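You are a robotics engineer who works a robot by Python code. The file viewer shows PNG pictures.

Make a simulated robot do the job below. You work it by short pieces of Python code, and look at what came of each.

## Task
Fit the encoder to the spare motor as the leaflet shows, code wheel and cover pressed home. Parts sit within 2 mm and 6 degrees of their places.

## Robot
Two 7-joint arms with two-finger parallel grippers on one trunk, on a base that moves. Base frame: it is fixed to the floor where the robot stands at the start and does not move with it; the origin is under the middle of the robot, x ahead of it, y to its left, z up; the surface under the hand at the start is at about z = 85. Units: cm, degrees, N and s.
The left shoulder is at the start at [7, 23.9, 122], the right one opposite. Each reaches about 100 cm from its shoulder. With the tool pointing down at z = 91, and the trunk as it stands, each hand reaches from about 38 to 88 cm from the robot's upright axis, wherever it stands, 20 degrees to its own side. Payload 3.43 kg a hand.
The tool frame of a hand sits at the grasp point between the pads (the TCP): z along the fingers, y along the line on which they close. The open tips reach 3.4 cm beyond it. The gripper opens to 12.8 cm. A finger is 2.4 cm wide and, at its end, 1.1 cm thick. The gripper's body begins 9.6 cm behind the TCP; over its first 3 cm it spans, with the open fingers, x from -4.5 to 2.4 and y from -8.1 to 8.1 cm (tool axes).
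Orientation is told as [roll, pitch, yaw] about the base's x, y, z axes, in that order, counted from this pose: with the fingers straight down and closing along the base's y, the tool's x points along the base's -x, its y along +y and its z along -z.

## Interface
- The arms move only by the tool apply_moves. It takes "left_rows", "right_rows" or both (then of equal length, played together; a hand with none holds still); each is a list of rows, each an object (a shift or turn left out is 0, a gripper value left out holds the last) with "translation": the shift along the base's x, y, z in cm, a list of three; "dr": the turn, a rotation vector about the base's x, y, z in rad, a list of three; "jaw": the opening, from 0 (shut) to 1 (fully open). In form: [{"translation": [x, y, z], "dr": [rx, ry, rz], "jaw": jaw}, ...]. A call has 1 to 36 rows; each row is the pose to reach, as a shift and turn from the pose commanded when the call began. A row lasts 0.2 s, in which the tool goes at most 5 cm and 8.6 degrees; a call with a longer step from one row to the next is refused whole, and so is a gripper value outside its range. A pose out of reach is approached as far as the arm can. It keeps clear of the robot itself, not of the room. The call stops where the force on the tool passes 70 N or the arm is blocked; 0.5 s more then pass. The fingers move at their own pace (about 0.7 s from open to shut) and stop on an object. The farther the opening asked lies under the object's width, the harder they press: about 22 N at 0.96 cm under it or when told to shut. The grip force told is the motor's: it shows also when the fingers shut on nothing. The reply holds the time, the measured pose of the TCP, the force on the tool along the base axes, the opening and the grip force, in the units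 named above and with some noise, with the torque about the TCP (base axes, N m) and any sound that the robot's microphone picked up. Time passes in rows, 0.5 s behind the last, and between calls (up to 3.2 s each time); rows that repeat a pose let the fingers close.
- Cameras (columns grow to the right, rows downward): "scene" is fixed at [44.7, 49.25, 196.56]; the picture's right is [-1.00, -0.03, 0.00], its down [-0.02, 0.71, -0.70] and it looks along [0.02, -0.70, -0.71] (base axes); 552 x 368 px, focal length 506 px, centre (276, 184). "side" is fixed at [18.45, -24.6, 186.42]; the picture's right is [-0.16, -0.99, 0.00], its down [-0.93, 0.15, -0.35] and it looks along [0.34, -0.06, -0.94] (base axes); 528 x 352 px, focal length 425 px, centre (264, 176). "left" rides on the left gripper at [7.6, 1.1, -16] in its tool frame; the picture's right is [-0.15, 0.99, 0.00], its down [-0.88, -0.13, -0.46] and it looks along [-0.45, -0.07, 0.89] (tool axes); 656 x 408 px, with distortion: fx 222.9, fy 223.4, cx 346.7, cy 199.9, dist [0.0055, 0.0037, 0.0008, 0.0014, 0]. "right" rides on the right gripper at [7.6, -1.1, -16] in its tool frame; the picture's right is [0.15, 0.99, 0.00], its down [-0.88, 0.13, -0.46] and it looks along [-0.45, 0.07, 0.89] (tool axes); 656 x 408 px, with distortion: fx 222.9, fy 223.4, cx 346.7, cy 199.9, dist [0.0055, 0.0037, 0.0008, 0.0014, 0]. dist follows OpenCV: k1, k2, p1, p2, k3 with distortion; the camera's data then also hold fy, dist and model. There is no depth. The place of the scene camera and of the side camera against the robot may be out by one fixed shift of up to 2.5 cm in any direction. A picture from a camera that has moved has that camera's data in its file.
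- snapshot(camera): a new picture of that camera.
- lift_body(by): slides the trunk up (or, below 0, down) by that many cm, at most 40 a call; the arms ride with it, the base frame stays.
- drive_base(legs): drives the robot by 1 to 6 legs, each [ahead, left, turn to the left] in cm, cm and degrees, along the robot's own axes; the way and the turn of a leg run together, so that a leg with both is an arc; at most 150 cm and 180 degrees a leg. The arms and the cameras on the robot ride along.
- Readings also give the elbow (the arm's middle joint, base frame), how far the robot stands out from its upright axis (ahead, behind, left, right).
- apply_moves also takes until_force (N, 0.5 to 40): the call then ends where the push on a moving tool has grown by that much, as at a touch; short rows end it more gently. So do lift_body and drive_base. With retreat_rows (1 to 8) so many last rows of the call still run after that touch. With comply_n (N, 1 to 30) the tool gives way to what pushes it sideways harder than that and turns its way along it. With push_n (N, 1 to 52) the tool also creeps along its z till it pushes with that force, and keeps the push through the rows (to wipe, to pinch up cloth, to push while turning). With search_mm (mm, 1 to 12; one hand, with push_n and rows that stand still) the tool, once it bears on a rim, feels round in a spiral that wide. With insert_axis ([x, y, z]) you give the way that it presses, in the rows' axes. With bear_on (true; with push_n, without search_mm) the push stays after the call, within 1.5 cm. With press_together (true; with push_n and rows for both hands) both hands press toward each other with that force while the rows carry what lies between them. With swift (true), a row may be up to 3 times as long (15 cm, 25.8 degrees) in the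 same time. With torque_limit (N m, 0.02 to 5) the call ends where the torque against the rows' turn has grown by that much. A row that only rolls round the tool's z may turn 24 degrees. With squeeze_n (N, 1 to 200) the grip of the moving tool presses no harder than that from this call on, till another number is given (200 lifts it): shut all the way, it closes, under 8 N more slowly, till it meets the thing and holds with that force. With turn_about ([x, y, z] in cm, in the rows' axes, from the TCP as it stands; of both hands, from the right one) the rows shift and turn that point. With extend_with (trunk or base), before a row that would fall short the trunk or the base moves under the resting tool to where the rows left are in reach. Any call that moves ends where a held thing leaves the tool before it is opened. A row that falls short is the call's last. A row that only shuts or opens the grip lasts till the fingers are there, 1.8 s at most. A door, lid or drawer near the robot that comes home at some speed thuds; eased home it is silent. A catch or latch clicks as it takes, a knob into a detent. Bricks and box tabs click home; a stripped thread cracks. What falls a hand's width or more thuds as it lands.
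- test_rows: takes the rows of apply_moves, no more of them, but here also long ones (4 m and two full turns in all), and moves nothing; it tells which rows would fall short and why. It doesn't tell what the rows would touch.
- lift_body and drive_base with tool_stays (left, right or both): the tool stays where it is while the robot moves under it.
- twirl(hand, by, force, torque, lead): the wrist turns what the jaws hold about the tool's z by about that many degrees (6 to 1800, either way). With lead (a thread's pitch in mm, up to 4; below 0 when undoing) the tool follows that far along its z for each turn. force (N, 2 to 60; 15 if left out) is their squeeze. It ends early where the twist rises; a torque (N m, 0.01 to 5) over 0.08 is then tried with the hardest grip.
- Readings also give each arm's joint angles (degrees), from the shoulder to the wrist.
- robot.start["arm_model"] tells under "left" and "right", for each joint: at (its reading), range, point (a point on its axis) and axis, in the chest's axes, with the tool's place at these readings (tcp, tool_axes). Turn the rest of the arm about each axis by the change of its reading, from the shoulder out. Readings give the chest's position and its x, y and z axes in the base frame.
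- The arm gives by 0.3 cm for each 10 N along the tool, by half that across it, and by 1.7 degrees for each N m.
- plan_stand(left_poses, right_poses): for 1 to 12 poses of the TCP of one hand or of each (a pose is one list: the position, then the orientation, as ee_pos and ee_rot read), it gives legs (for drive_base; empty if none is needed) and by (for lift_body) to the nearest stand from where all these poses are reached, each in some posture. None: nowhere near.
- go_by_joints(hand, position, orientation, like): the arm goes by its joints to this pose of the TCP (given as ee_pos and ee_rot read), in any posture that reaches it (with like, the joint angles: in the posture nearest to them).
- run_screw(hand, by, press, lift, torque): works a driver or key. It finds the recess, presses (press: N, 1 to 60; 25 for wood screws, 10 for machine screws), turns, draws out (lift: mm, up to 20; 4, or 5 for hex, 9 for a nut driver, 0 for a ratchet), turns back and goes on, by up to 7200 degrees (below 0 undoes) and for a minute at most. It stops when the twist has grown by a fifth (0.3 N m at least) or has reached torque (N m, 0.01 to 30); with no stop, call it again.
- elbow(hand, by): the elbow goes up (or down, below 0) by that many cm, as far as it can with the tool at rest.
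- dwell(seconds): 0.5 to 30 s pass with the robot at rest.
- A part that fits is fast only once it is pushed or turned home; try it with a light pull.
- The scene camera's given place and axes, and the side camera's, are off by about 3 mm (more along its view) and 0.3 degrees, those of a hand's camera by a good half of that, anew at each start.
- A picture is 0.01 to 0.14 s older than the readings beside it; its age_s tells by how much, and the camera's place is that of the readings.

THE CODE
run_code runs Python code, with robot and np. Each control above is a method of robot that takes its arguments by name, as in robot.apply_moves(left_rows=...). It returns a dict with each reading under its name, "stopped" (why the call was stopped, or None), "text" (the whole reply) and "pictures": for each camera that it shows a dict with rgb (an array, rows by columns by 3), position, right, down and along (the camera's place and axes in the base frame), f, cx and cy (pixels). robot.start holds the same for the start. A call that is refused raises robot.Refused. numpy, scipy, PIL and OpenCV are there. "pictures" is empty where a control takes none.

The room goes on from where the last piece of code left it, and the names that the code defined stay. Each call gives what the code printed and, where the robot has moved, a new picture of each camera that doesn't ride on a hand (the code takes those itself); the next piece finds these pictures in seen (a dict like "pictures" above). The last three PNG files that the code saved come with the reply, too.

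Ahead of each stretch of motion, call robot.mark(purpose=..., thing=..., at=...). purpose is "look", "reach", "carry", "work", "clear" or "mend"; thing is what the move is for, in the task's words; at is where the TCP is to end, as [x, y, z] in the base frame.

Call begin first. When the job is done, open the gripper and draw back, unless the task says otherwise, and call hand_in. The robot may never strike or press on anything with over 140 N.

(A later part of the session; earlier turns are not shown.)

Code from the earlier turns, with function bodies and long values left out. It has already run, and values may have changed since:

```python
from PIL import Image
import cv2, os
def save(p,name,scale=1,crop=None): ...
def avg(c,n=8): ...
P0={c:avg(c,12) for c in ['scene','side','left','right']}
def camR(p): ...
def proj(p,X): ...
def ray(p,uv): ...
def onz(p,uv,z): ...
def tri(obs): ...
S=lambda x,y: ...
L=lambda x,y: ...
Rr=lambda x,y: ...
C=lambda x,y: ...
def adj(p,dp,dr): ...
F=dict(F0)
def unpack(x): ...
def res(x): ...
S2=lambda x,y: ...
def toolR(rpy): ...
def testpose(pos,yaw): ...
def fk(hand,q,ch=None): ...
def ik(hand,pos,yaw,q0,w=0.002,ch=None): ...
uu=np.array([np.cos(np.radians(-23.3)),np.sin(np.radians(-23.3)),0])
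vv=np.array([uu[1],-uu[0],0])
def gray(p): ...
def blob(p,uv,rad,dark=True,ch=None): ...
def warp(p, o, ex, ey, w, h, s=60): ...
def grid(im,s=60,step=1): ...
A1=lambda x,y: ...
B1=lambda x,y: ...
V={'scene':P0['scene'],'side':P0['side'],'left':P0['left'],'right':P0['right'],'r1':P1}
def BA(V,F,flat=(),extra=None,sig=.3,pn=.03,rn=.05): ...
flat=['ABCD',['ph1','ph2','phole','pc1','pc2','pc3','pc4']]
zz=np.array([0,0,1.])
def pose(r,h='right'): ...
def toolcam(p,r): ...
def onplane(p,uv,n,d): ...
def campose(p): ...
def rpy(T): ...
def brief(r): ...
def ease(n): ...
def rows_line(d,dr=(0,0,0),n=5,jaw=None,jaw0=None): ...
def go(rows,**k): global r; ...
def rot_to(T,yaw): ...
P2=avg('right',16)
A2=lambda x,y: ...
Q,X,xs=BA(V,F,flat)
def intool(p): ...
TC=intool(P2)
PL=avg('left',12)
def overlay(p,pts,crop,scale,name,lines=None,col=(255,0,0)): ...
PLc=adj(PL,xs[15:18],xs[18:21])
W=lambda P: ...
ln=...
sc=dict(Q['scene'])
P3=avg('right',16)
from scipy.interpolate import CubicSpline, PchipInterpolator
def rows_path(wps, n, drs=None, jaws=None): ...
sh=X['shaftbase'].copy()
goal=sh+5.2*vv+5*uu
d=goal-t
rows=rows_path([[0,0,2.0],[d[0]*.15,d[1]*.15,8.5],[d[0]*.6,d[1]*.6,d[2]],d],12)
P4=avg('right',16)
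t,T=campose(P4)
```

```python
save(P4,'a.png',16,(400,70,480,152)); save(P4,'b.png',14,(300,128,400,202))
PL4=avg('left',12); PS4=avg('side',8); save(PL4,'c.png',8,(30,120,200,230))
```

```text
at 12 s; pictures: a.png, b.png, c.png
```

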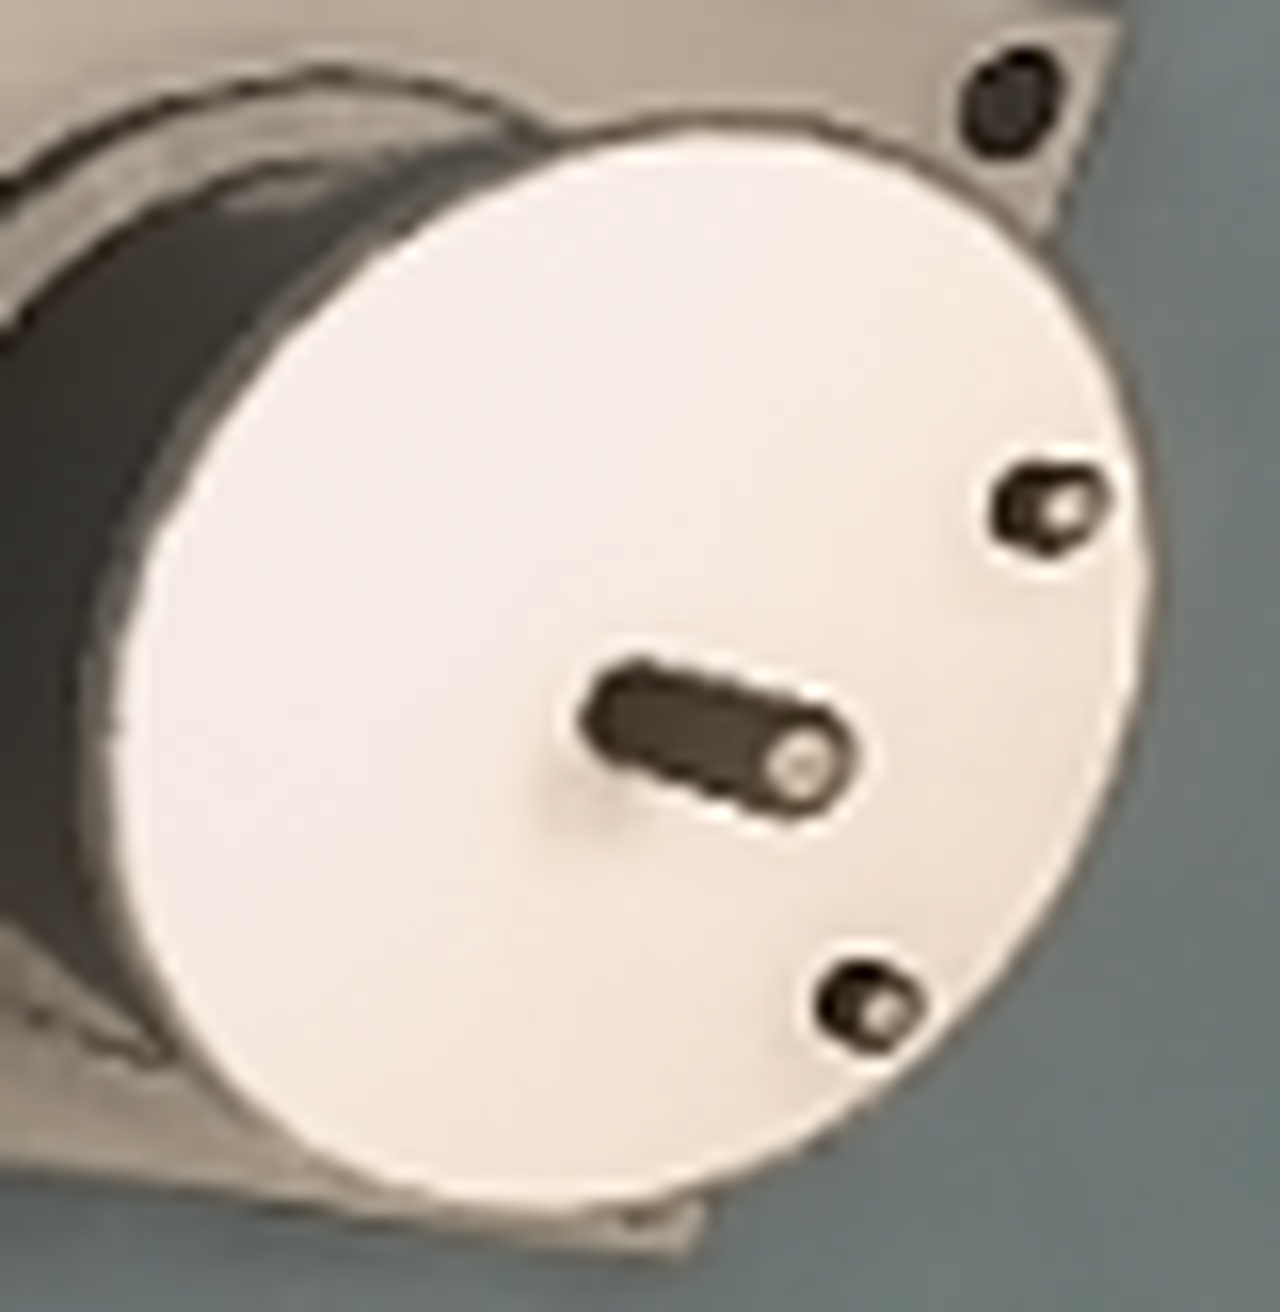

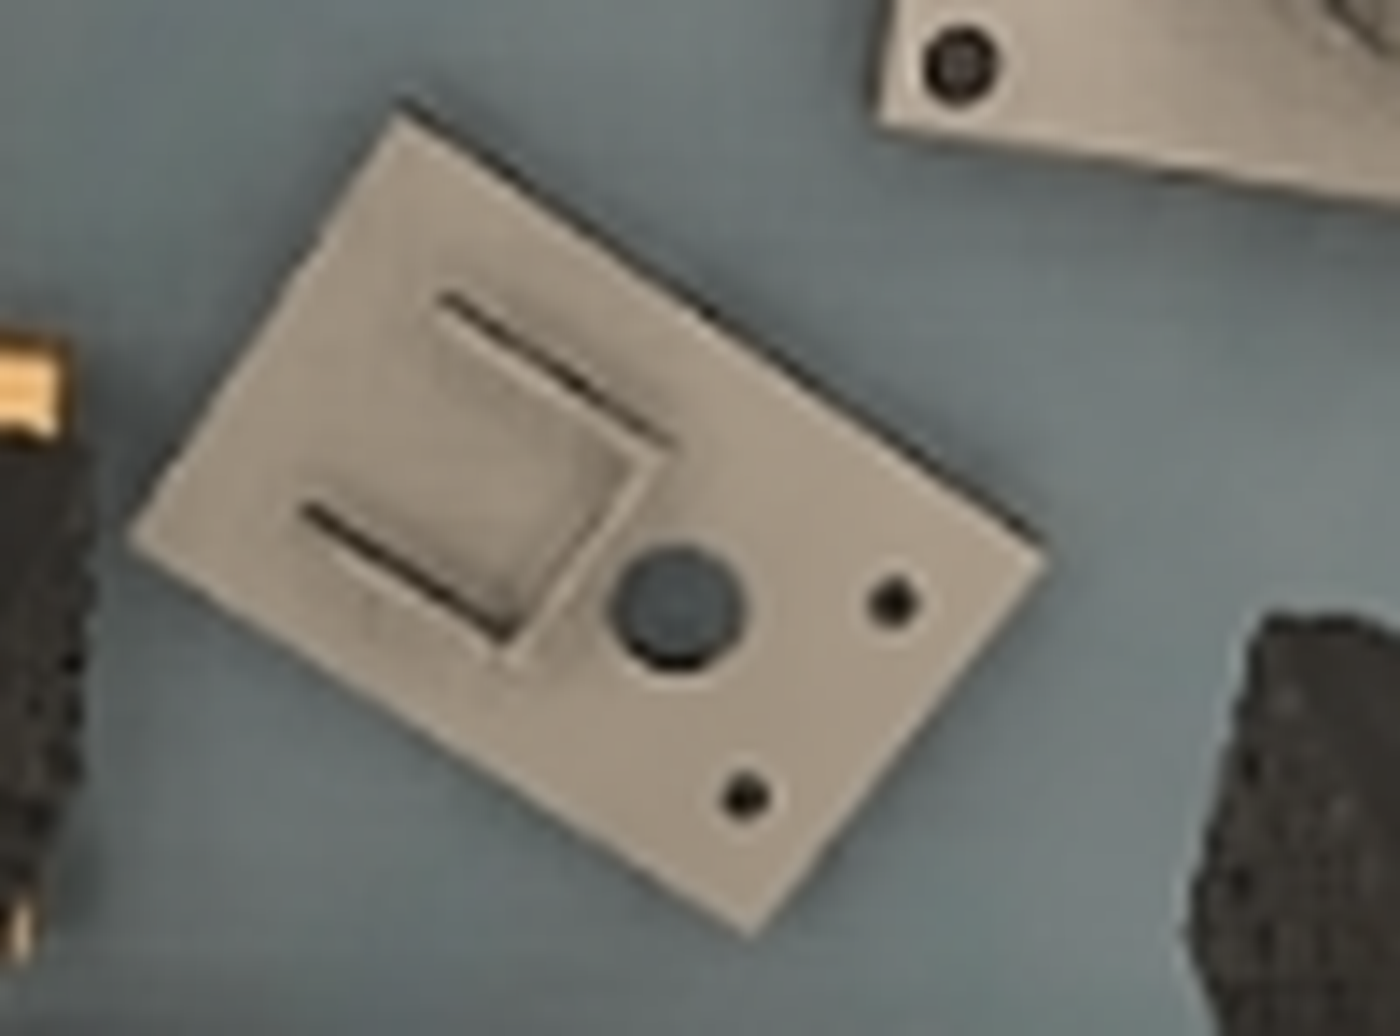

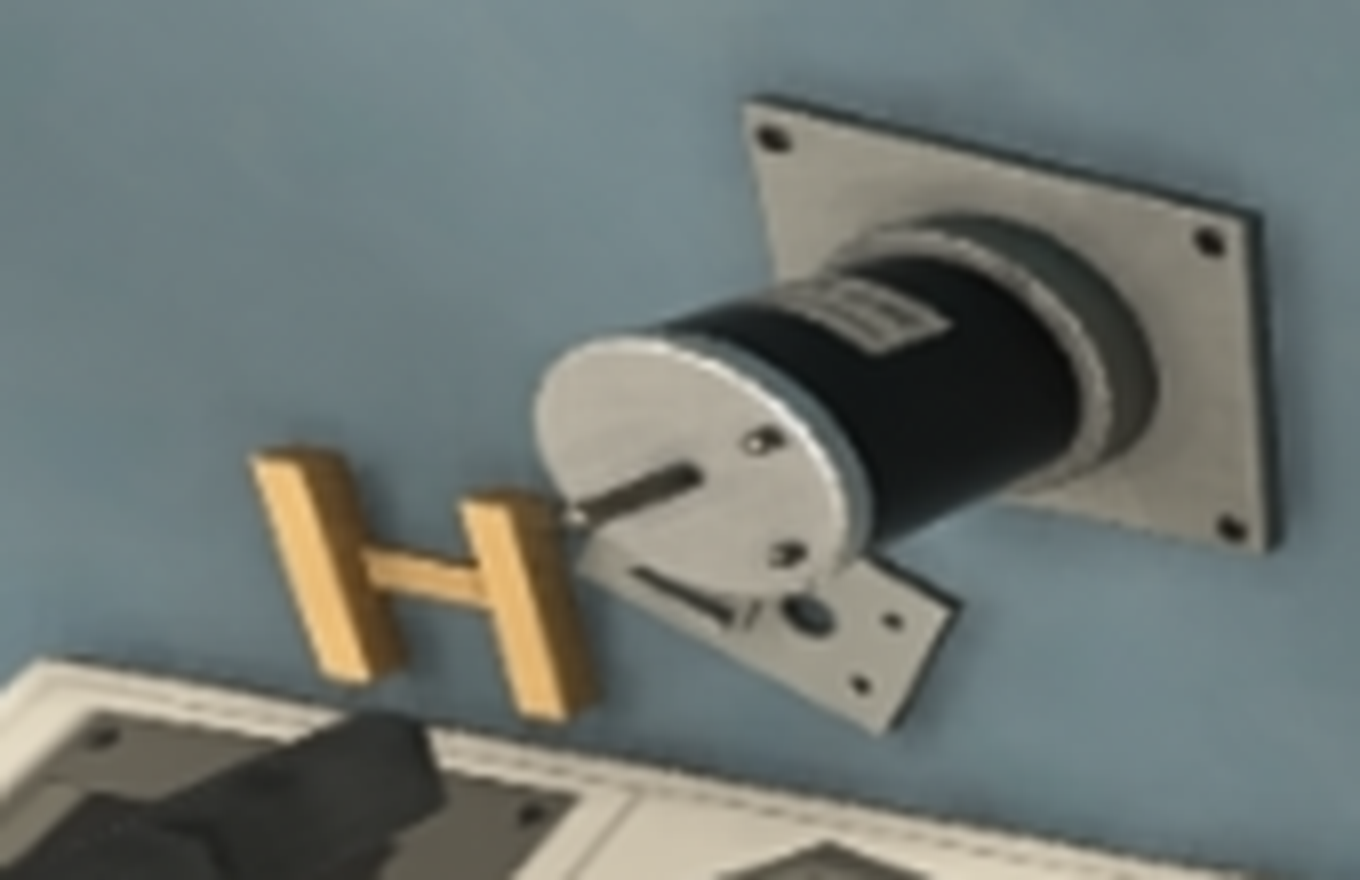

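```python
A4=lambda x,y:np.array([400+x/16,70+y/16]); B4=lambda x,y:np.array([300+x/14,128+y/14]); L4=lambda x,y:np.array([30+x/8,120+y/8])
V['r4']=P4
print('left bolts now/before',[blob(PL4,F[k]['left'],3.5)-blob(P0['left'],F[k]['left'],3.5) for k in 'ACD'],[blob(PS4,F[k]['side'],2.5)-blob(P0['side'],F[k]['side'],2.5) for k in 'ABCD'])
off=np.mean([blob(PL4,F[k]['left'],3.5)-blob(P0['left'],F[k]['left'],3.5) for k in 'ACD'],0)
F['B']['r4']=blob(P4,B4(960,65),4);F['D']['r4']=blob(P4,A4(1011,103),4.5);F['C']['r4']=blob(P4,(381.5,62.5),5)
F['shafttip']['r4']=A4(802,764); F['shaftbase']['r4']=A4(635,714)
F['pin2tip']['r4']=A4(885,1010); F['pin2tip']['left']=L4(777,553)-off
F['pin1tip']=dict(r4=A4(1067,507),left=L4(757,442)-off)
F['hub']['r4']=np.array([541,63.])
F['qh']=dict(r4=B4(679,610),left=L4(808,613)-off,side=blob(PS4,(341,126.5),3.5))
F['qh1']=dict(r4=B4(891,603),left=L4(893,621)-off)
F['qh2']=dict(r4=B4(745,797),left=L4(861,685)-off)
F['qc1']=dict(r4=B4(1048,560),left=L4(953,603)-off)
F['qc4']=dict(r4=B4(750,942),left=L4(882,737)-off)
F['qc3']=dict(r4=B4(127,537),left=L4(577,570)-off)
flat2=flat+[['qh','qh1','qh2','qc1','qc3','qc4'],['pin1tip','pin2tip']]
Q,X,xs=BA(V,F,flat2)
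X['qc2']=onz(Q['r4'],B4(400,113),X['qc1'][2]); print(X['qc2'])
PL4c=adj(PL4,xs[15:18],xs[18:21])
e1=X['qc1']-X['qc4']; e1/=np.linalg.norm(e1); e2=X['qc2']-X['qc1']; e2/=np.linalg.norm(e2)
print('yaw',np.degrees(np.arctan2(-e1[1],-e1[0])),np.degrees(np.arctan2(e2[1],e2[0]))+90)
ims=[grid(warp(PL4c,(X['qc1']+X['qc4'])/2,e1,-zz,10,3,100),100,.5),grid(warp(Q['r4'],(X['qc1']+X['qc2'])/2,e2,-zz,10,3,100),100,.5),grid(warp(PL4c,(X['A']+X['D'])/2-0.8*vv,-uu,-zz,10,3,100),100,.5)]
Image.fromarray(np.vstack(ims)).save('a.png')
save(PS4,'b.png',12,(310,100,405,155))
```

```text
left bolts now/before [array([-0.065,  0.31 ]), array([-0.16 ,  0.142]), array([-0.071,  0.086])] [array([ 0.011, -0.023]), array([ 0.029, -0.009]), array([-0.004, -0.006]), array([ 0.012, -0.006])]
cost 22.78575279598028 shift [ 1.164 -0.828 -0.48 ] handcam [0.094 0.052 0.114] [-0.026 -0.007 -0.005] +- [0.132 0.14  0.173] [0.098 0.094 0.109]
A [ 65.829 -39.642  86.212] [0.15 0.14 0.2 ] {'side': (-0.0, 0.2), 'left': (-0.0, 0.2), 'r1': (0.0, -0.0)}
B [ 61.749 -49.186  86.214] [0.15 0.13 0.2 ] {'side': (-0.0, 0.0), 'right': (-0.0, -0.1), 'r1': (0.0, 0.0), 'r4': (0.0, 0.0)}
C [ 54.027 -45.899  86.211] [0.14 0.13 0.19] {'side': (0.2, 0.1), 'left': (-0.0, -0.0), 'right': (-0.1, 0.0), 'scene': (-0.1, 0.1), 'r1': (0.1, -0.1), 'r4': (0.0, 0.2)}
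D [ 58.091 -36.347  86.217] [0.15 0.14 0.2 ] {'side': (-0.0, -0.1), 'left': (0.1, 0.0), 'right': (0.1, -0.2), 'r4': (-0.1, -0.0)}
hub [ 58.969 -28.029  87.188] [0.15 0.14 0.21] {'side': (-0.1, -0.1), 'left': (-0.1, -0.1), 'right': (0.4, 0.0), 'r4': (-0.1, 0.0)}
phole [ 64.721 -61.967  86.961] [0.15 0.13 0.21] {'side': (0.0, 0.4), 'left': (-0.0, 0.1), 'right': (0.0, -0.0), 'scene': (0.1, -0.0), 'r1': (0.1, 0.1), 'r2': (-0.0, -0.0)}
ph1 [ 64.206 -59.695  86.962] [0.15 0.13 0.21] {'side': (-0.0, 0.0), 'left': (-0.1, 0.0), 'right': (0.1, -0.2), 'scene': (0.2, 0.1), 'r1': (-0.1, 0.2), 'r2': (0.1, -0.0)}
ph2 [ 66.754 -60.776  86.961] [0.15 0.13 0.21] {'side': (-0.0, -0.1), 'left': (0.0, -0.1), 'right': (0.1, 0.1), 'scene': (0.1, -0.0), 'r1': (-0.0, 0.0), 'r2': (-0.0, -0.0)}
conn [ 44.662 -41.435  88.851] [0.14 0.14 0.2 ] {'side': (-0.0, -0.1), 'left': (0.0, -0.1), 'right': (-0.1, 0.0)}
shaftbase [ 59.912 -42.746  95.568] [0.14 0.14 0.18] {'side': (-0.1, -0.1), 'left': (0.0, -0.5), 'scene': (0.0, 0.1), 'r1': (0.2, 0.2), 'r4': (-0.5, -0.1)}
shafttip [ 59.891 -42.754  98.153] [0.14 0.13 0.18] {'side': (0.0, 0.3), 'left': (0.0, -0.3), 'scene': (-0.1, -0.4), 'r4': (0.1, 0.1)}
pc1 [ 63.333 -58.144  86.958] [0.15 0.13 0.21] {'r1': (-0.0, -0.3), 'right': (-0.0, 0.4), 'side': (0.1, -0.2), 'r2': (0.0, 0.0)}
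pc3 [ 65.206 -68.003  86.965] [0.15 0.14 0.21] {'side': (-0.2, 0.1), 'left': (0.1, -0.1), 'right': (-0.0, -0.0), 'scene': (-0.3, 0.1), 'r1': (0.2, 0.3), 'r2': (-0.4, -0.1)}
pc4 [ 68.462 -60.315  86.964] [0.15 0.13 0.21] {'side': (-0.1, 0.1), 'left': (0.1, 0.3), 'r1': (-0.1, -0.1), 'r2': (-0.0, 0.0)}
pc2 [ 60.075 -65.837  86.96 ] [0.14 0.13 0.21] {'r1': (0.0, -0.1), 'right': (-0.1, -0.0), 'side': (0.5, -0.3), 'r2': (0.1, -0.0)}
pin2tip [ 61.915 -41.536  96.088] [0.14 0.14 0.18] {'r1': (-0.1, -0.2), 'left': (0.1, 0.6), 'r4': (0.1, 0.0)}
pin1tip [ 59.345 -40.439  96.071] [0.14 0.14 0.18] {'r4': (0.1, -0.0), 'left': (-0.2, 0.1)}
qh [ 66.709 -53.387  85.734] [0.16 0.14 0.21] {'r4': (-0.1, -0.1), 'left': (0.1, 0.1), 'side': (-0.0, -0.1)}
qh1 [ 67.258 -51.114  85.734] [0.16 0.14 0.21] {'r4': (-0.0, 0.1), 'left': (0.0, -0.1)}
qh2 [ 69.09  -53.223  85.734] [0.16 0.14 0.21] {'r4': (-0.0, 0.0), 'left': (0.0, -0.1)}
qc1 [ 67.192 -49.32   85.728] [0.16 0.14 0.21] {'r4': (0.2, -0.1), 'left': (-0.4, 0.8)}
qc4 [ 70.858 -53.614  85.735] [0.16 0.14 0.21] {'r4': (-0.1, -0.0), 'left': (0.1, 0.0)}
qc3 [ 64.412 -58.977  85.733] [0.15 0.15 0.21] {'r4': (0.0, 0.1), 'left': (-0.0, -0.2)}
[ 60.837 -54.79   85.728]
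yaw -49.510596569231886 -49.280133891207726
at 12 s; pictures: a.png, b.png
```

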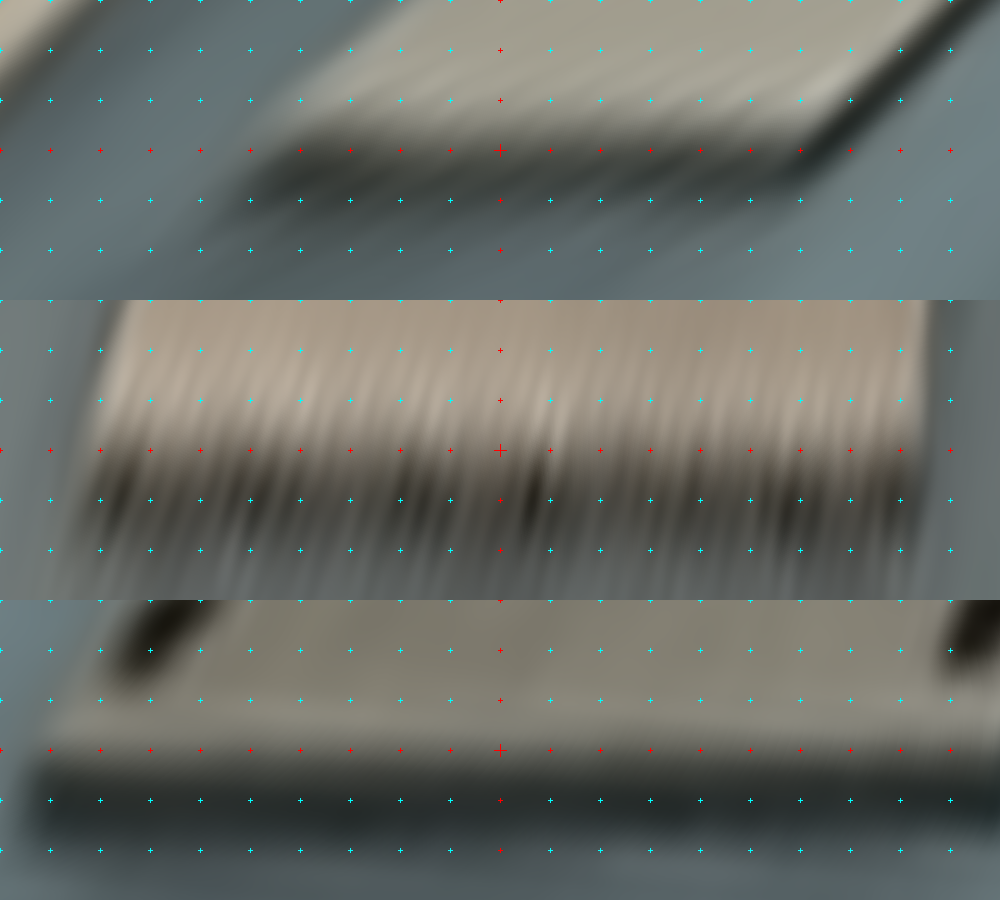

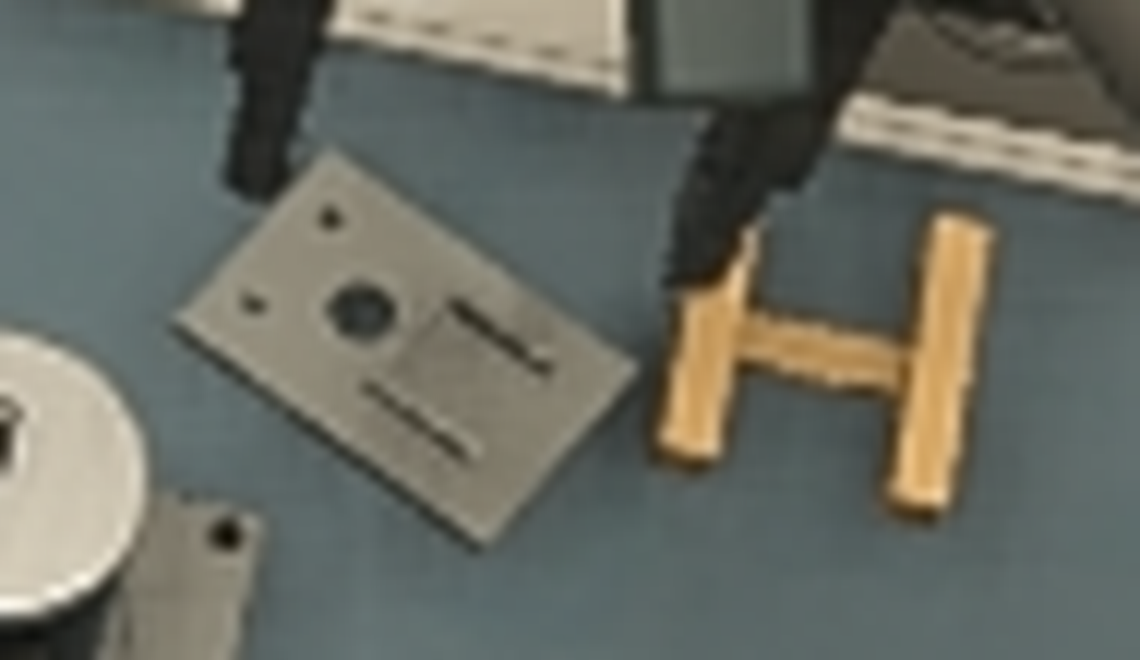

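```python
def U(y): return np.array([np.cos(np.radians(y)),np.sin(np.radians(y)),0])
qc=np.mean([X[k] for k in ['qc1','qc2','qc3','qc4']],0); qyaw=-49.4
tgt=qc+0.1*U(qyaw-90); tgt[2]=89.7
t,T=campose(Q['r4'])
d=tgt-t; a=np.radians(qyaw-90-rpy(T)[2]); 
rows=rows_path([[d[0]*.7,d[1]*.7,d[2]*.2],[d[0],d[1],d[2]*.72],d],19,drs=[[0,0,a*.45],[0,0,a*.95],[0,0,a]],jaws=[7.3/12.8,7.1/12.8,6.9/12.8,6.9/12.8])
print(robot.test_rows(right_rows=rows)['text'])
robot.mark(purpose='mend',thing='encoder base plate',at=[tgt[0],tgt[1],88.4])
go(rows)
P5=avg('right',16); t,T=campose(P5); print(t,rpy(T),tgt)
save(P5,'a.png',2); save(P5,'b.png',9,(285,110,415,225))
```

```text
max step 2.14 6.9
every row is in reach
t=16.3 pos=[65.64, -54.33, 89.79] rot=[-0.6, -0.3, -139.3] F=[-0.7, 0.6, 0.5] Tq=[0.05, 0.05, 0.0] gap=6.9 grip=0.0 q=[90.7, 57.5, -105.4, 71.3, -84.7, 76.4, -27.5] stopped=None
   right joints allow a turn about the tool's z of: [200.0, -140.0]
[ 65.67  -54.303  89.638] [  -0.448   -0.195 -139.258] [ 65.749 -54.24   89.7  ]
at 16 s; pictures: scene, side, a.png, b.png
```

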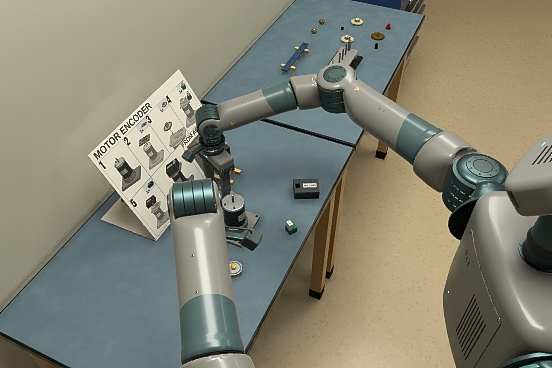

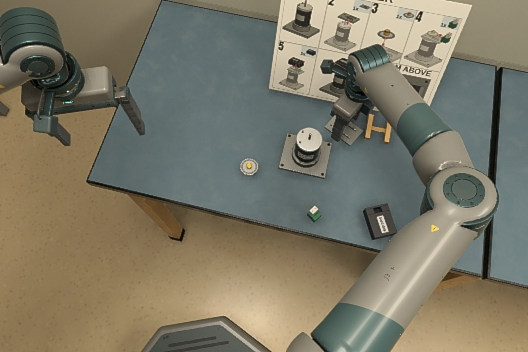

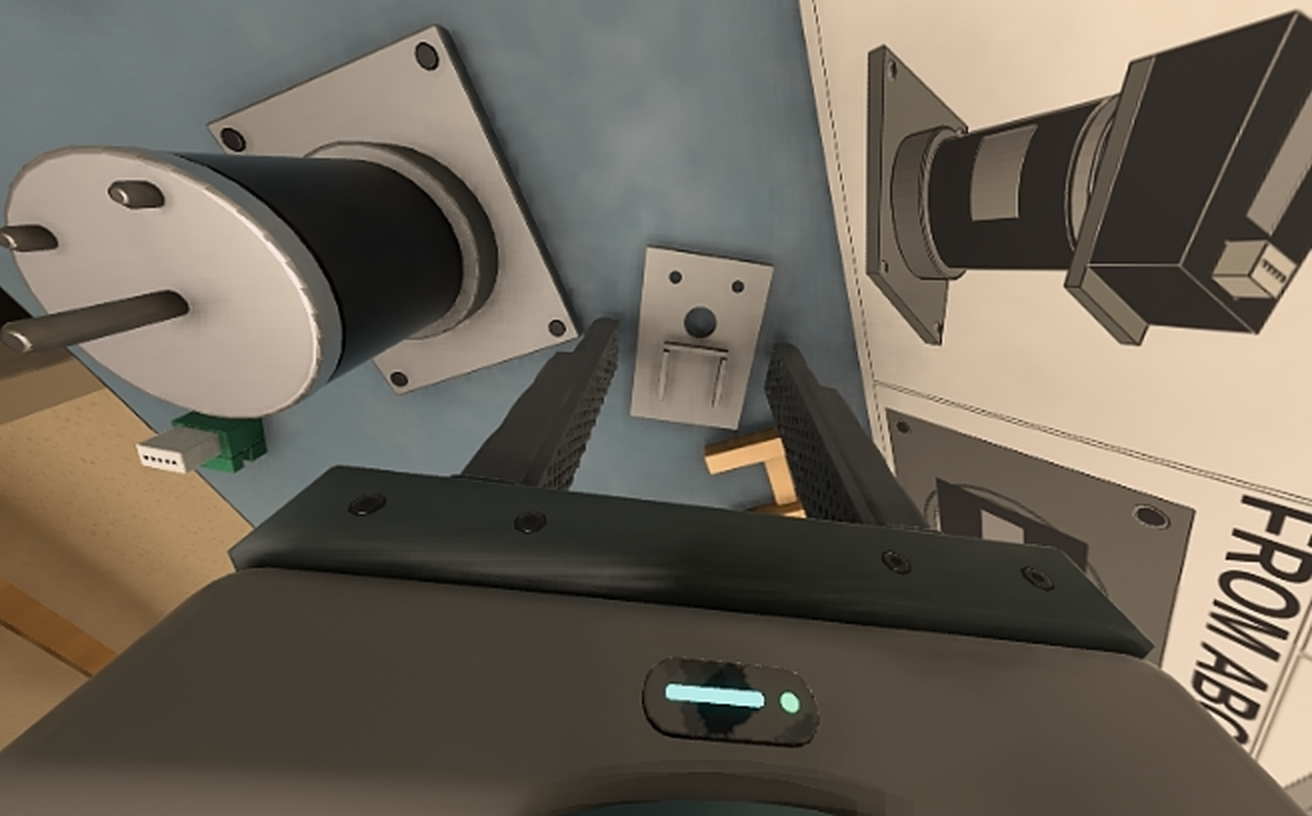

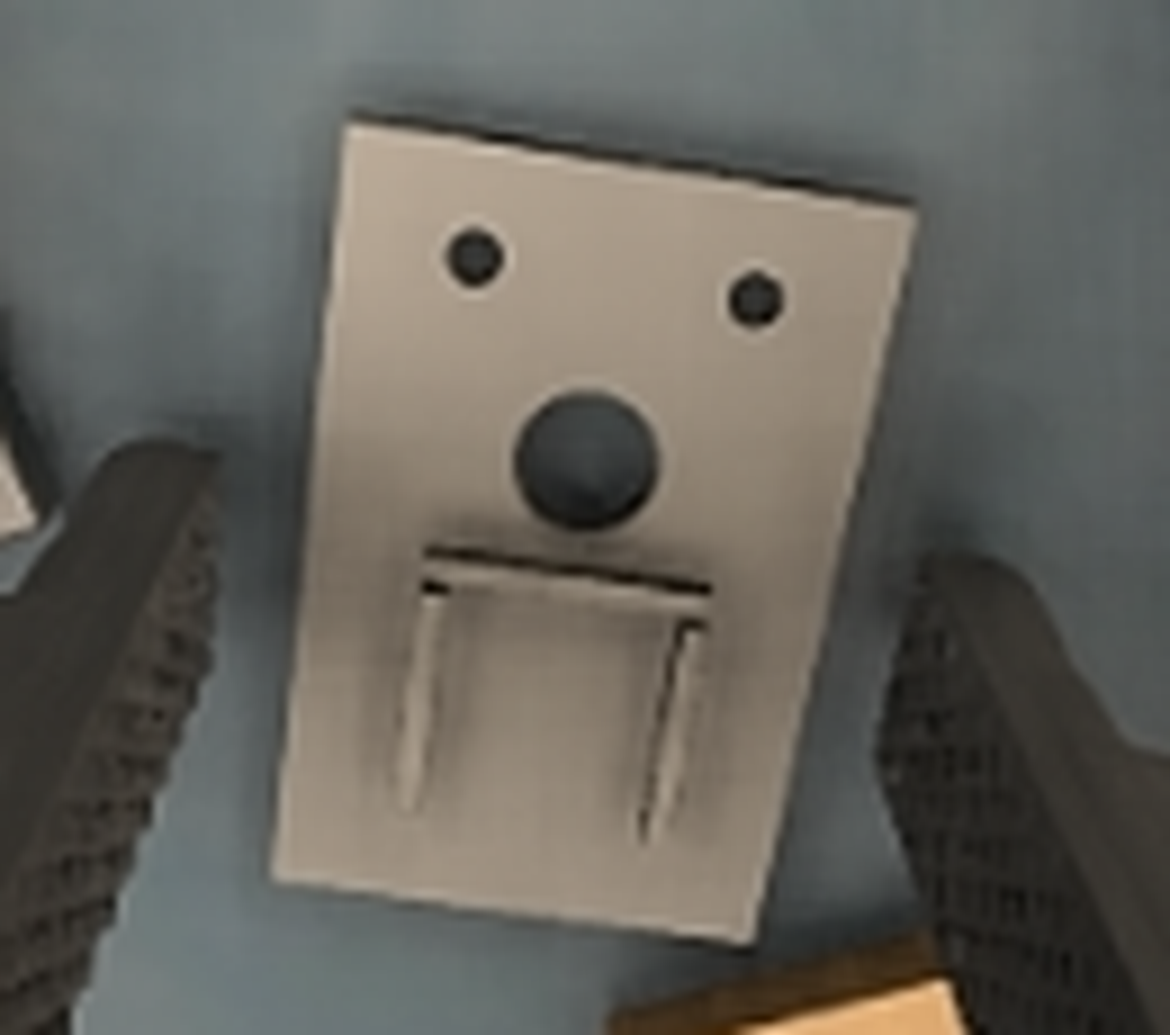

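```python
save(P5,'a.png',8,(0,60,180,250)); save(P5,'b.png',16,(60,195,145,245))
im=Image.fromarray(P5['rgb'].astype(np.uint8)).crop((420,0,656,200)).rotate(90,expand=True).resize((200*6,236*6),Image.LANCZOS); im.save('c.png')
```

```text
at 16 s; pictures: a.png, b.png, c.png
```

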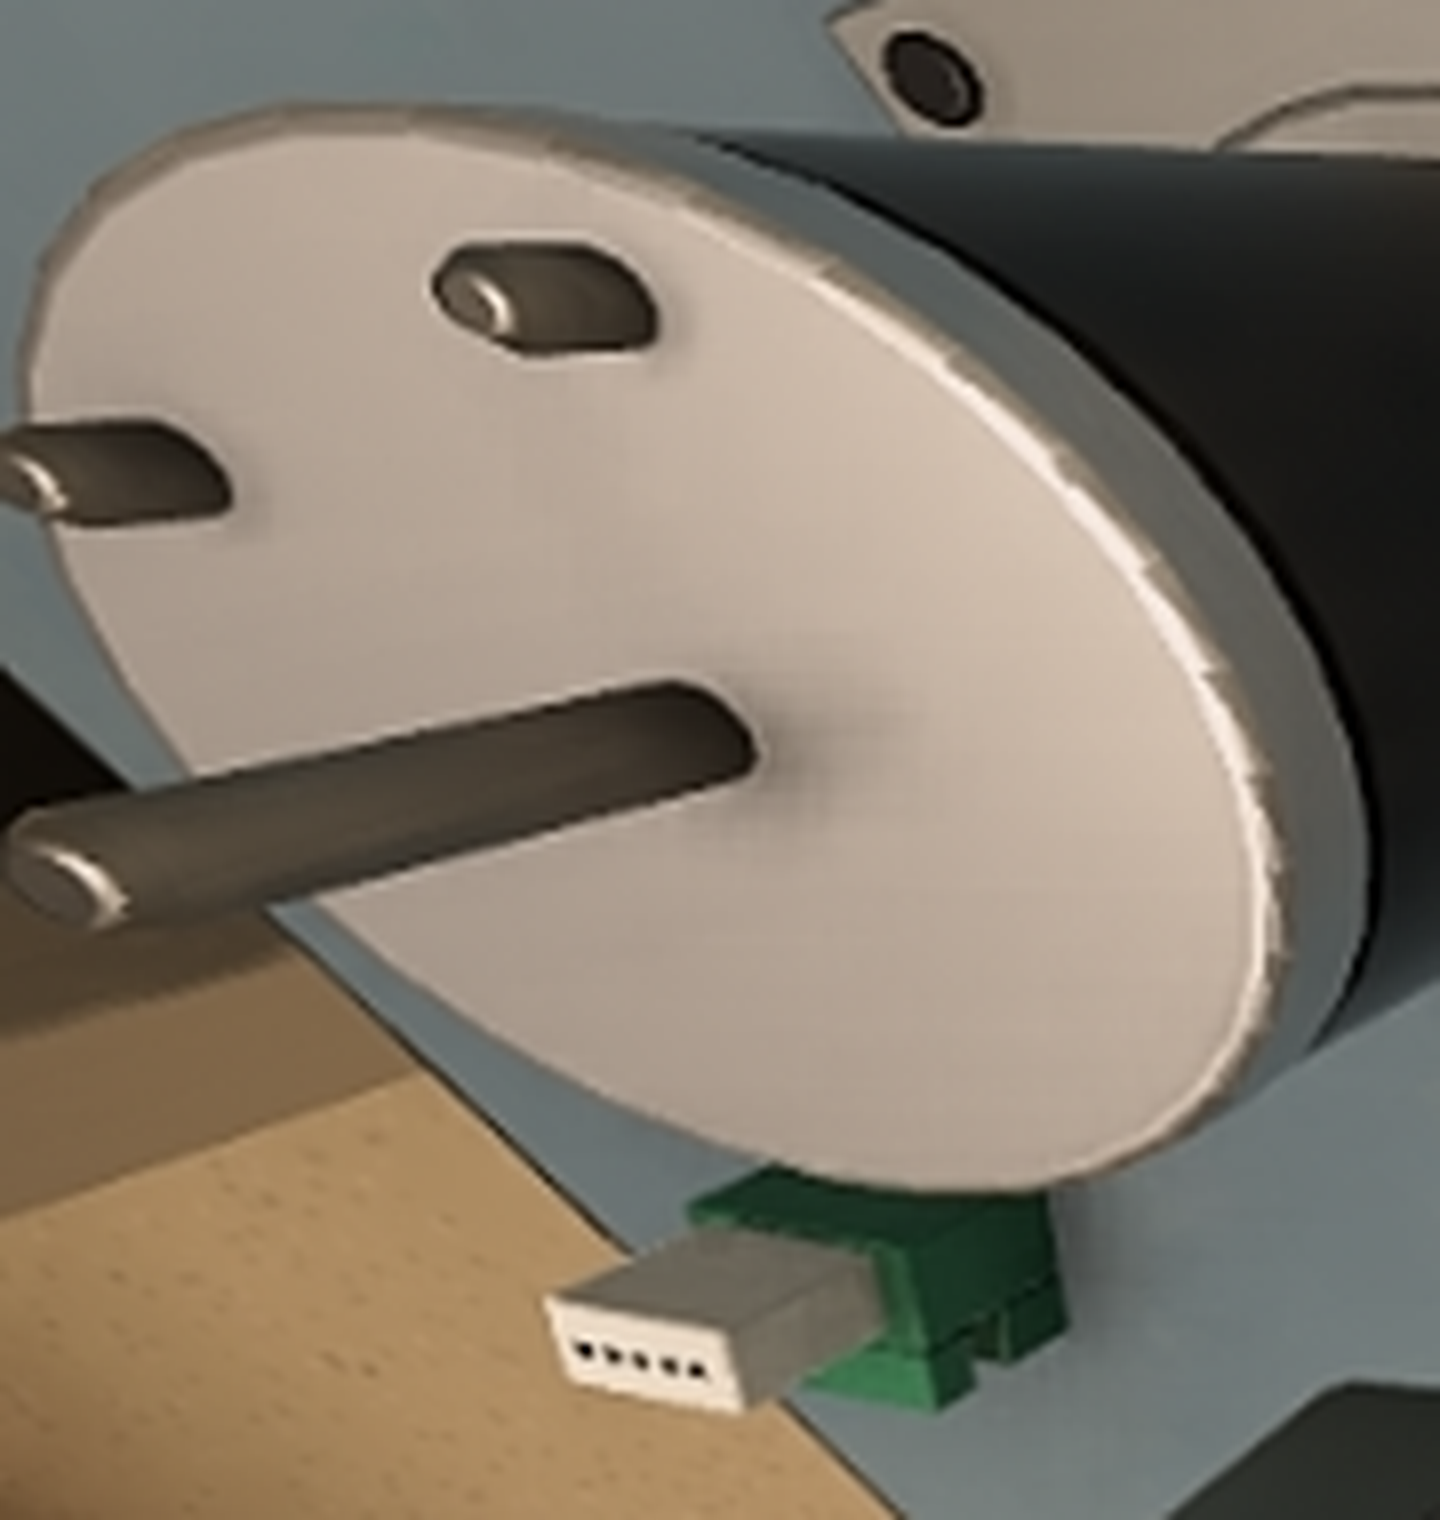

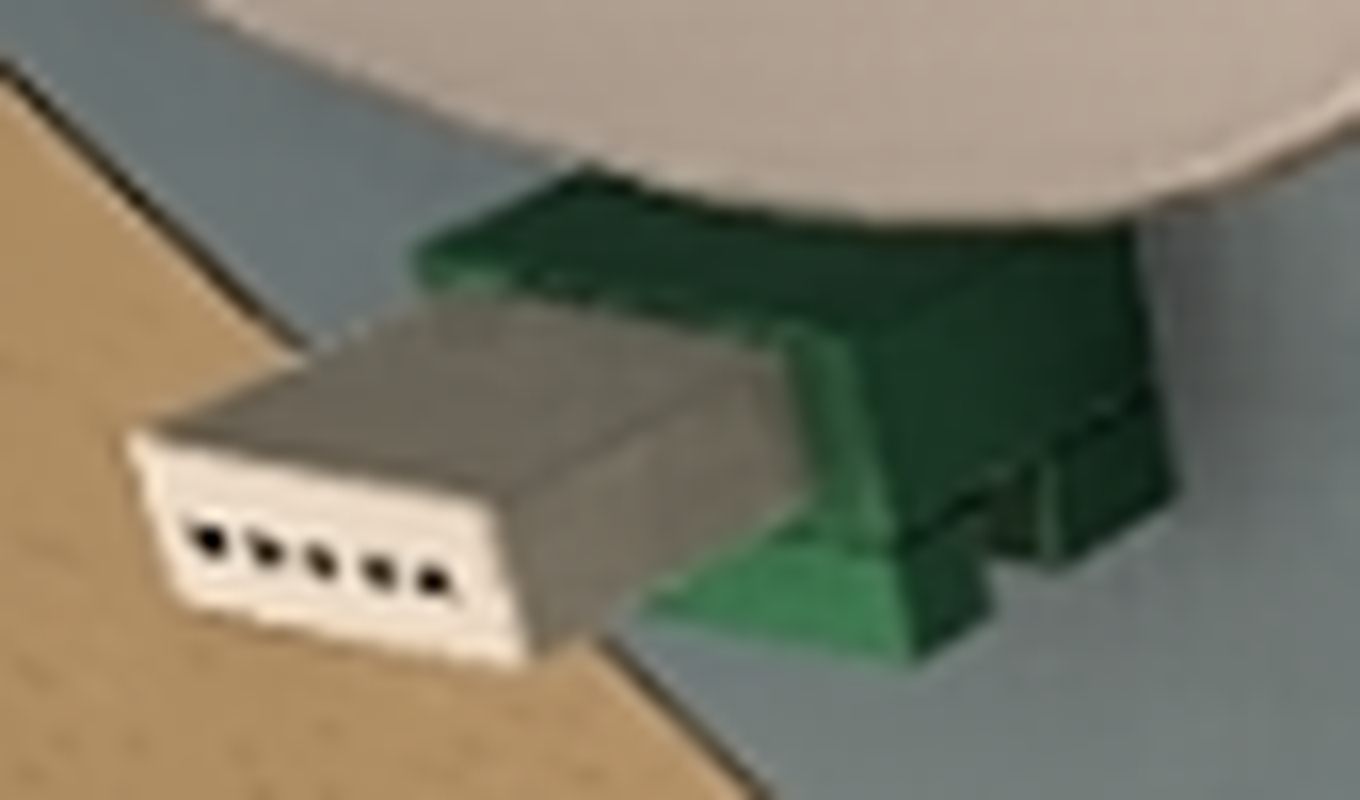

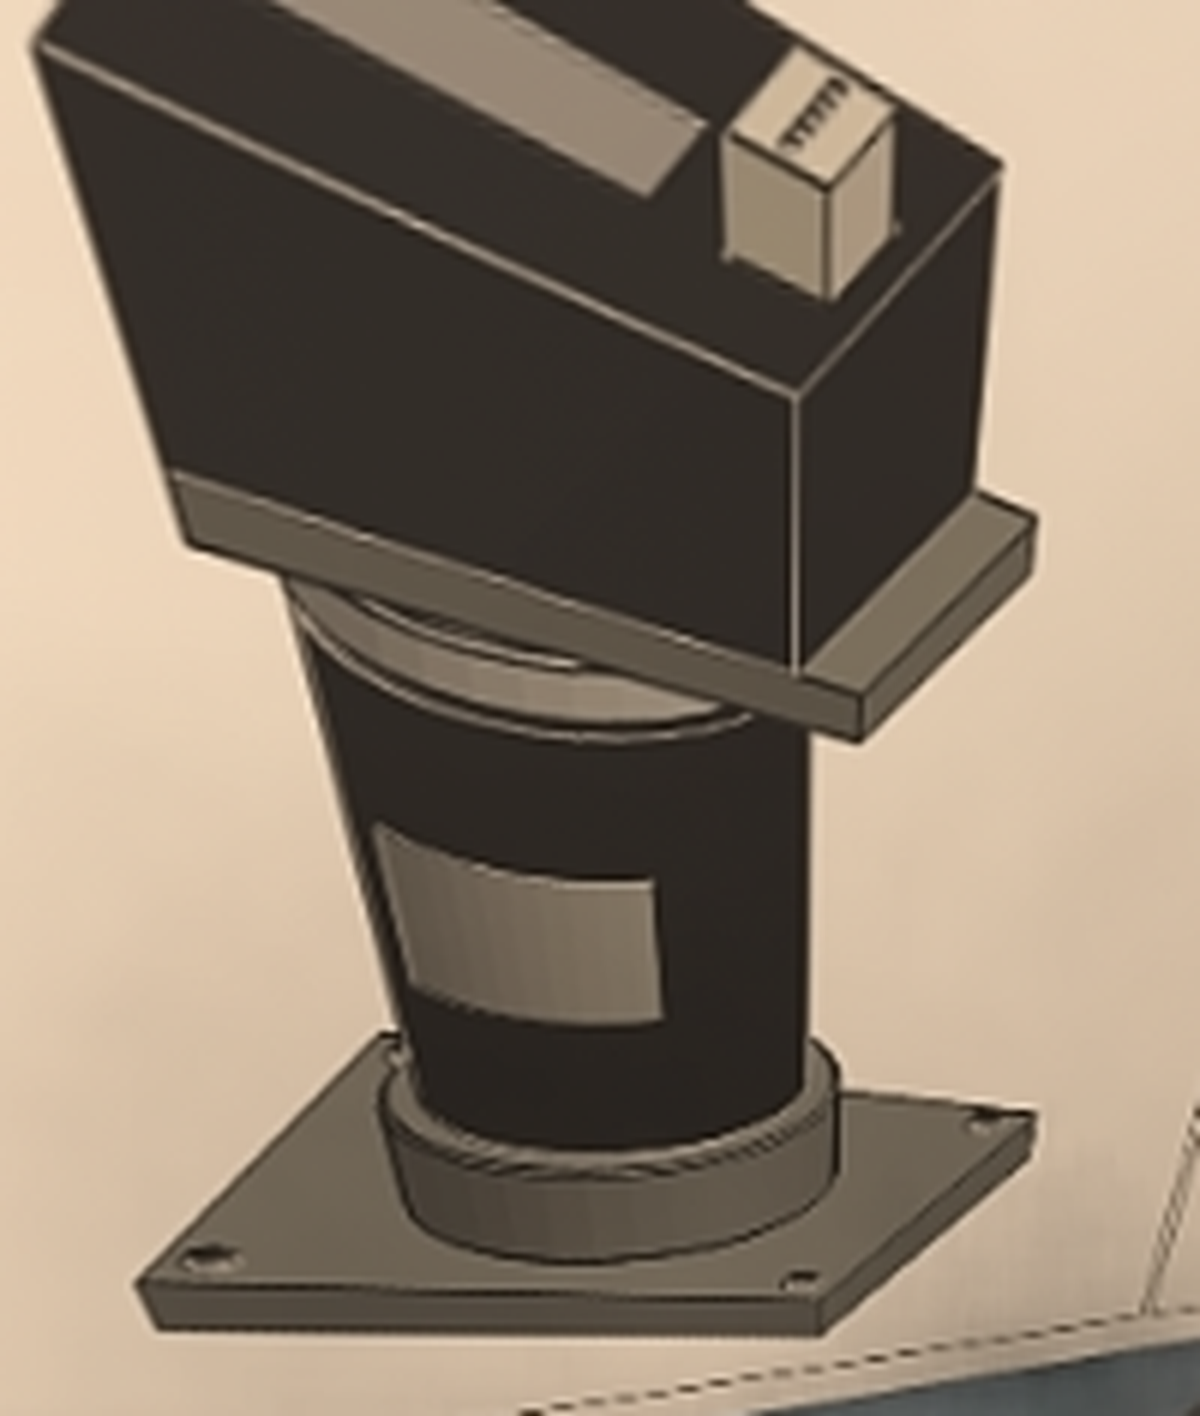

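```python
A5=lambda x,y:np.array([x/8,60+y/8]); B5=lambda x,y:np.array([285+x/9,110+y/9]); S5=lambda x,y:np.array([60+x/16,195+y/16])
V['r5']=P5
F['A']['r5']=blob(P5,(213.5,28),9);F['B']['r5']=blob(P5,(278.5,164),5.5);F['C']['r5']=blob(P5,(199.5,189.5),5);F['D']['r5']=A5(932,78)
F['pin2tip']['r5']=A5(472,298); F['shafttip']['r5']=A5(62,882); F['shaftbase']['r5']=A5(688,730)
F['conn']['r5']=S5(321,561)
for k,q in dict(qc1=(344,126),qc4=(918,211),qc3=(751,945),qh=(587,460),qh1=(475,258),qh2=(756,299)).items(): F[k]['r5']=B5(*q)
F['qc2']=dict(r4=B4(400,113),r5=B5(272,878))
F['shaftbase'].pop('left'); F['qc1'].pop('left')
flat2=flat+[['qh','qh1','qh2','qc1','qc2','qc3','qc4'],['pin1tip','pin2tip']]
Q,X,xs=BA(V,F,flat2)
t,T=campose(adj(P5,camR(P5).T@xs[21:24]*0,np.zeros(3)))
def cam2tool(Qv,Xw):
    t,T=campose(Qv); return (np.array(Xw)-t)@T
for k in ['qc1','qc2','qc3','qc4','qh','qh1','qh2']: print(k,cam2tool(Q['r5'],X[k]))
for uv,y in [(B5(222,455),-3.45),(B5(925,553),3.45)]: print(onplane(TC,uv,[0,1,0],y))
print(rpy(campose(Q['r5'])[1]))
```

```text
cost 26.704860824036434 shift [ 1.091 -0.918 -0.439] handcam [-0.021  0.024  0.128] [-0.01  -0.015  0.013] +- [0.042 0.086 0.157] [0.072 0.069 0.09 ]
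A [ 65.793 -39.738  86.124] [0.04 0.05 0.19] {'side': (0.0, 0.2), 'left': (-0.2, 0.2), 'r1': (-0.1, -0.1), 'r5': (-0.0, -0.1)}
B [ 61.718 -49.287  86.126] [0.04 0.04 0.19] {'side': (-0.0, 0.0), 'right': (0.0, -0.1), 'r1': (-0.0, 0.1), 'r4': (-0.0, 0.0), 'r5': (-0.1, -0.0)}
C [ 53.98  -45.996  86.125] [0.04 0.04 0.19] {'side': (0.2, 0.1), 'left': (0.1, -0.0), 'right': (-0.1, 0.0), 'scene': (-0.1, 0.1), 'r1': (0.0, -0.0), 'r4': (-0.0, 0.2), 'r5': (-0.1, 0.0)}
D [ 58.057 -36.428  86.128] [0.05 0.06 0.19] {'side': (-0.0, -0.1), 'left': (0.2, 0.1), 'right': (0.2, -0.2), 'r4': (-0.1, 0.0), 'r5': (-0.0, 0.1)}
hub [ 58.929 -28.1    87.108] [0.06 0.07 0.2 ] {'side': (-0.1, -0.1), 'left': (-0.1, -0.1), 'right': (0.5, -0.0), 'r4': (-0.1, 0.0)}
phole [ 64.699 -62.089  86.856] [0.04 0.04 0.2 ] {'side': (0.0, 0.4), 'left': (-0.0, 0.1), 'right': (0.0, -0.0), 'scene': (0.1, -0.0), 'r1': (0.1, 0.2), 'r2': (-0.0, -0.0)}
ph1 [ 64.182 -59.811  86.858] [0.04 0.04 0.2 ] {'side': (-0.0, 0.1), 'left': (-0.1, -0.0), 'right': (0.1, -0.2), 'scene': (0.2, 0.1), 'r1': (-0.1, 0.2), 'r2': (0.0, 0.0)}
ph2 [ 66.738 -60.895  86.856] [0.04 0.04 0.2 ] {'side': (-0.0, -0.1), 'left': (-0.0, -0.1), 'right': (0.1, 0.1), 'scene': (0.1, -0.0), 'r1': (0.0, 0.1), 'r2': (-0.0, -0.1)}
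conn [ 44.595 -41.554  88.823] [0.06 0.06 0.19] {'side': (0.1, -0.2), 'left': (-0.2, -0.1), 'right': (-0.1, -0.0), 'r5': (-0.0, -0.2)}
shaftbase [ 59.868 -42.837  95.515] [0.04 0.05 0.18] {'side': (-0.1, -0.1), 'scene': (0.0, 0.0), 'r1': (0.3, 0.1), 'r4': (-0.5, -0.2), 'r5': (0.1, -0.0)}
shafttip [ 59.863 -42.847  98.053] [0.04 0.05 0.18] {'side': (0.0, 0.3), 'left': (0.1, -0.5), 'scene': (-0.1, -0.3), 'r4': (-0.1, 0.2), 'r5': (-0.0, 0.0)}
pc1 [ 63.307 -58.254  86.854] [0.04 0.04 0.2 ] {'r1': (0.0, -0.3), 'right': (-0.0, 0.4), 'side': (0.0, -0.2), 'r2': (-0.0, 0.0)}
pc3 [ 65.187 -68.14   86.859] [0.04 0.05 0.2 ] {'side': (-0.2, 0.2), 'left': (0.0, -0.1), 'right': (-0.1, -0.0), 'scene': (-0.3, 0.1), 'r1': (0.2, 0.3), 'r2': (-0.3, -0.1)}
pc4 [ 68.452 -60.432  86.858] [0.05 0.04 0.2 ] {'side': (-0.1, 0.0), 'left': (0.1, 0.3), 'r1': (-0.0, -0.1), 'r2': (-0.0, -0.0)}
pc2 [ 60.036 -65.971  86.856] [0.04 0.04 0.2 ] {'r1': (0.0, -0.1), 'right': (-0.2, -0.1), 'side': (0.5, -0.2), 'r2': (0.1, 0.0)}
pin2tip [ 61.883 -41.618  96.014] [0.04 0.05 0.18] {'r1': (-0.2, -0.2), 'left': (0.1, 0.5), 'r4': (0.2, -0.0), 'r5': (-0.0, -0.0)}
pin1tip [ 59.313 -40.524  95.998] [0.05 0.05 0.18] {'r4': (0.1, 0.0), 'left': (-0.3, 0.1)}
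qh [ 66.713 -53.471  85.64 ] [0.04 0.04 0.2 ] {'r4': (0.0, 0.0), 'left': (0.2, 0.2), 'side': (-0.1, -0.2), 'r5': (-0.1, 0.3)}
qh1 [ 67.228 -51.192  85.644] [0.04 0.04 0.2 ] {'r4': (0.1, 0.0), 'left': (0.0, -0.1), 'r5': (0.0, 0.0)}
qh2 [ 69.061 -53.303  85.644] [0.04 0.04 0.2 ] {'r4': (0.1, -0.0), 'left': (0.0, -0.1), 'r5': (0.0, 0.0)}
qc1 [ 67.122 -49.449  85.647] [0.04 0.04 0.2 ] {'r4': (-0.1, -0.3), 'r5': (0.1, -0.1)}
qc4 [ 70.779 -53.668  85.647] [0.04 0.04 0.2 ] {'r4': (0.1, -0.4), 'left': (0.0, -0.2), 'r5': (0.2, 0.0)}
qc3 [ 64.404 -59.09   85.641] [0.04 0.05 0.2 ] {'r4': (0.0, 0.2), 'left': (-0.0, -0.1), 'r5': (-0.1, 0.1)}
qc2 [ 60.814 -54.86   85.64 ] [0.04 0.04 0.2 ] {'r4': (0.2, 0.0), 'r5': (0.0, 0.2)}
qc1 [ 4.367 -2.681  3.945]
qc2 [-3.944 -2.688  3.983]
qc3 [-3.979  2.86   3.939]
qc4 [4.391 2.903 3.901]
qh [1.435 0.104 3.941]
qh1 [ 3.311 -1.289  3.941]
qh2 [3.325 1.507 3.92 ]
[ 1.379 -3.45   2.699]
[1.406 3.45  2.663]
[  -0.454   -0.215 -139.321]
at 16 s; pictures: none, as the robot has not moved
```

```python
t,T=campose(Q['r5'])
dxy=T@np.array([0.12,0.1,0]); dr=np.radians([0.42,0.2,-0.1])
rows=[]
for i,z in enumerate([.3,.6,.8,.92,1.04,1.16,1.28,1.4,1.52,1.64]):
    s=min(1,(i+1)/2); rows.append({'translation':[dxy[0]*s,dxy[1]*s,-z],'dr':list(dr*s)})
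go(rows,until_force=3)
P6=avg('right',16); t,T=campose(P6); print(t,rpy(T))
save(P6,'b.png',9,(285,110,415,225))
```

```text
t=18.8 pos=[65.7, -54.25, 88.4] rot=[-0.8, -0.1, -139.2] F=[-1.0, 0.2, 2.0] Tq=[-0.04, -0.07, -0.01] gap=6.89 grip=0.0 q=[88.5, 56.6, -105.4, 69.5, -84.3, 74.3, -28.6] stopped=stopped in row 10 (right hand): the force on the tool changed by as much as was asked; the commanded pose now lies on the row's line, as far along as the tool got
   right joints allow a turn about the tool's z of: [200.0, -140.0]
   stopped in row 10 (right hand): the force on the tool changed by as much as was asked; the commanded pose now lies on the row's line, as far along as the tool got
[ 65.915 -54.232  88.393] [  -0.748    0.028 -139.339]
at 19 s; pictures: scene, side, b.png
```

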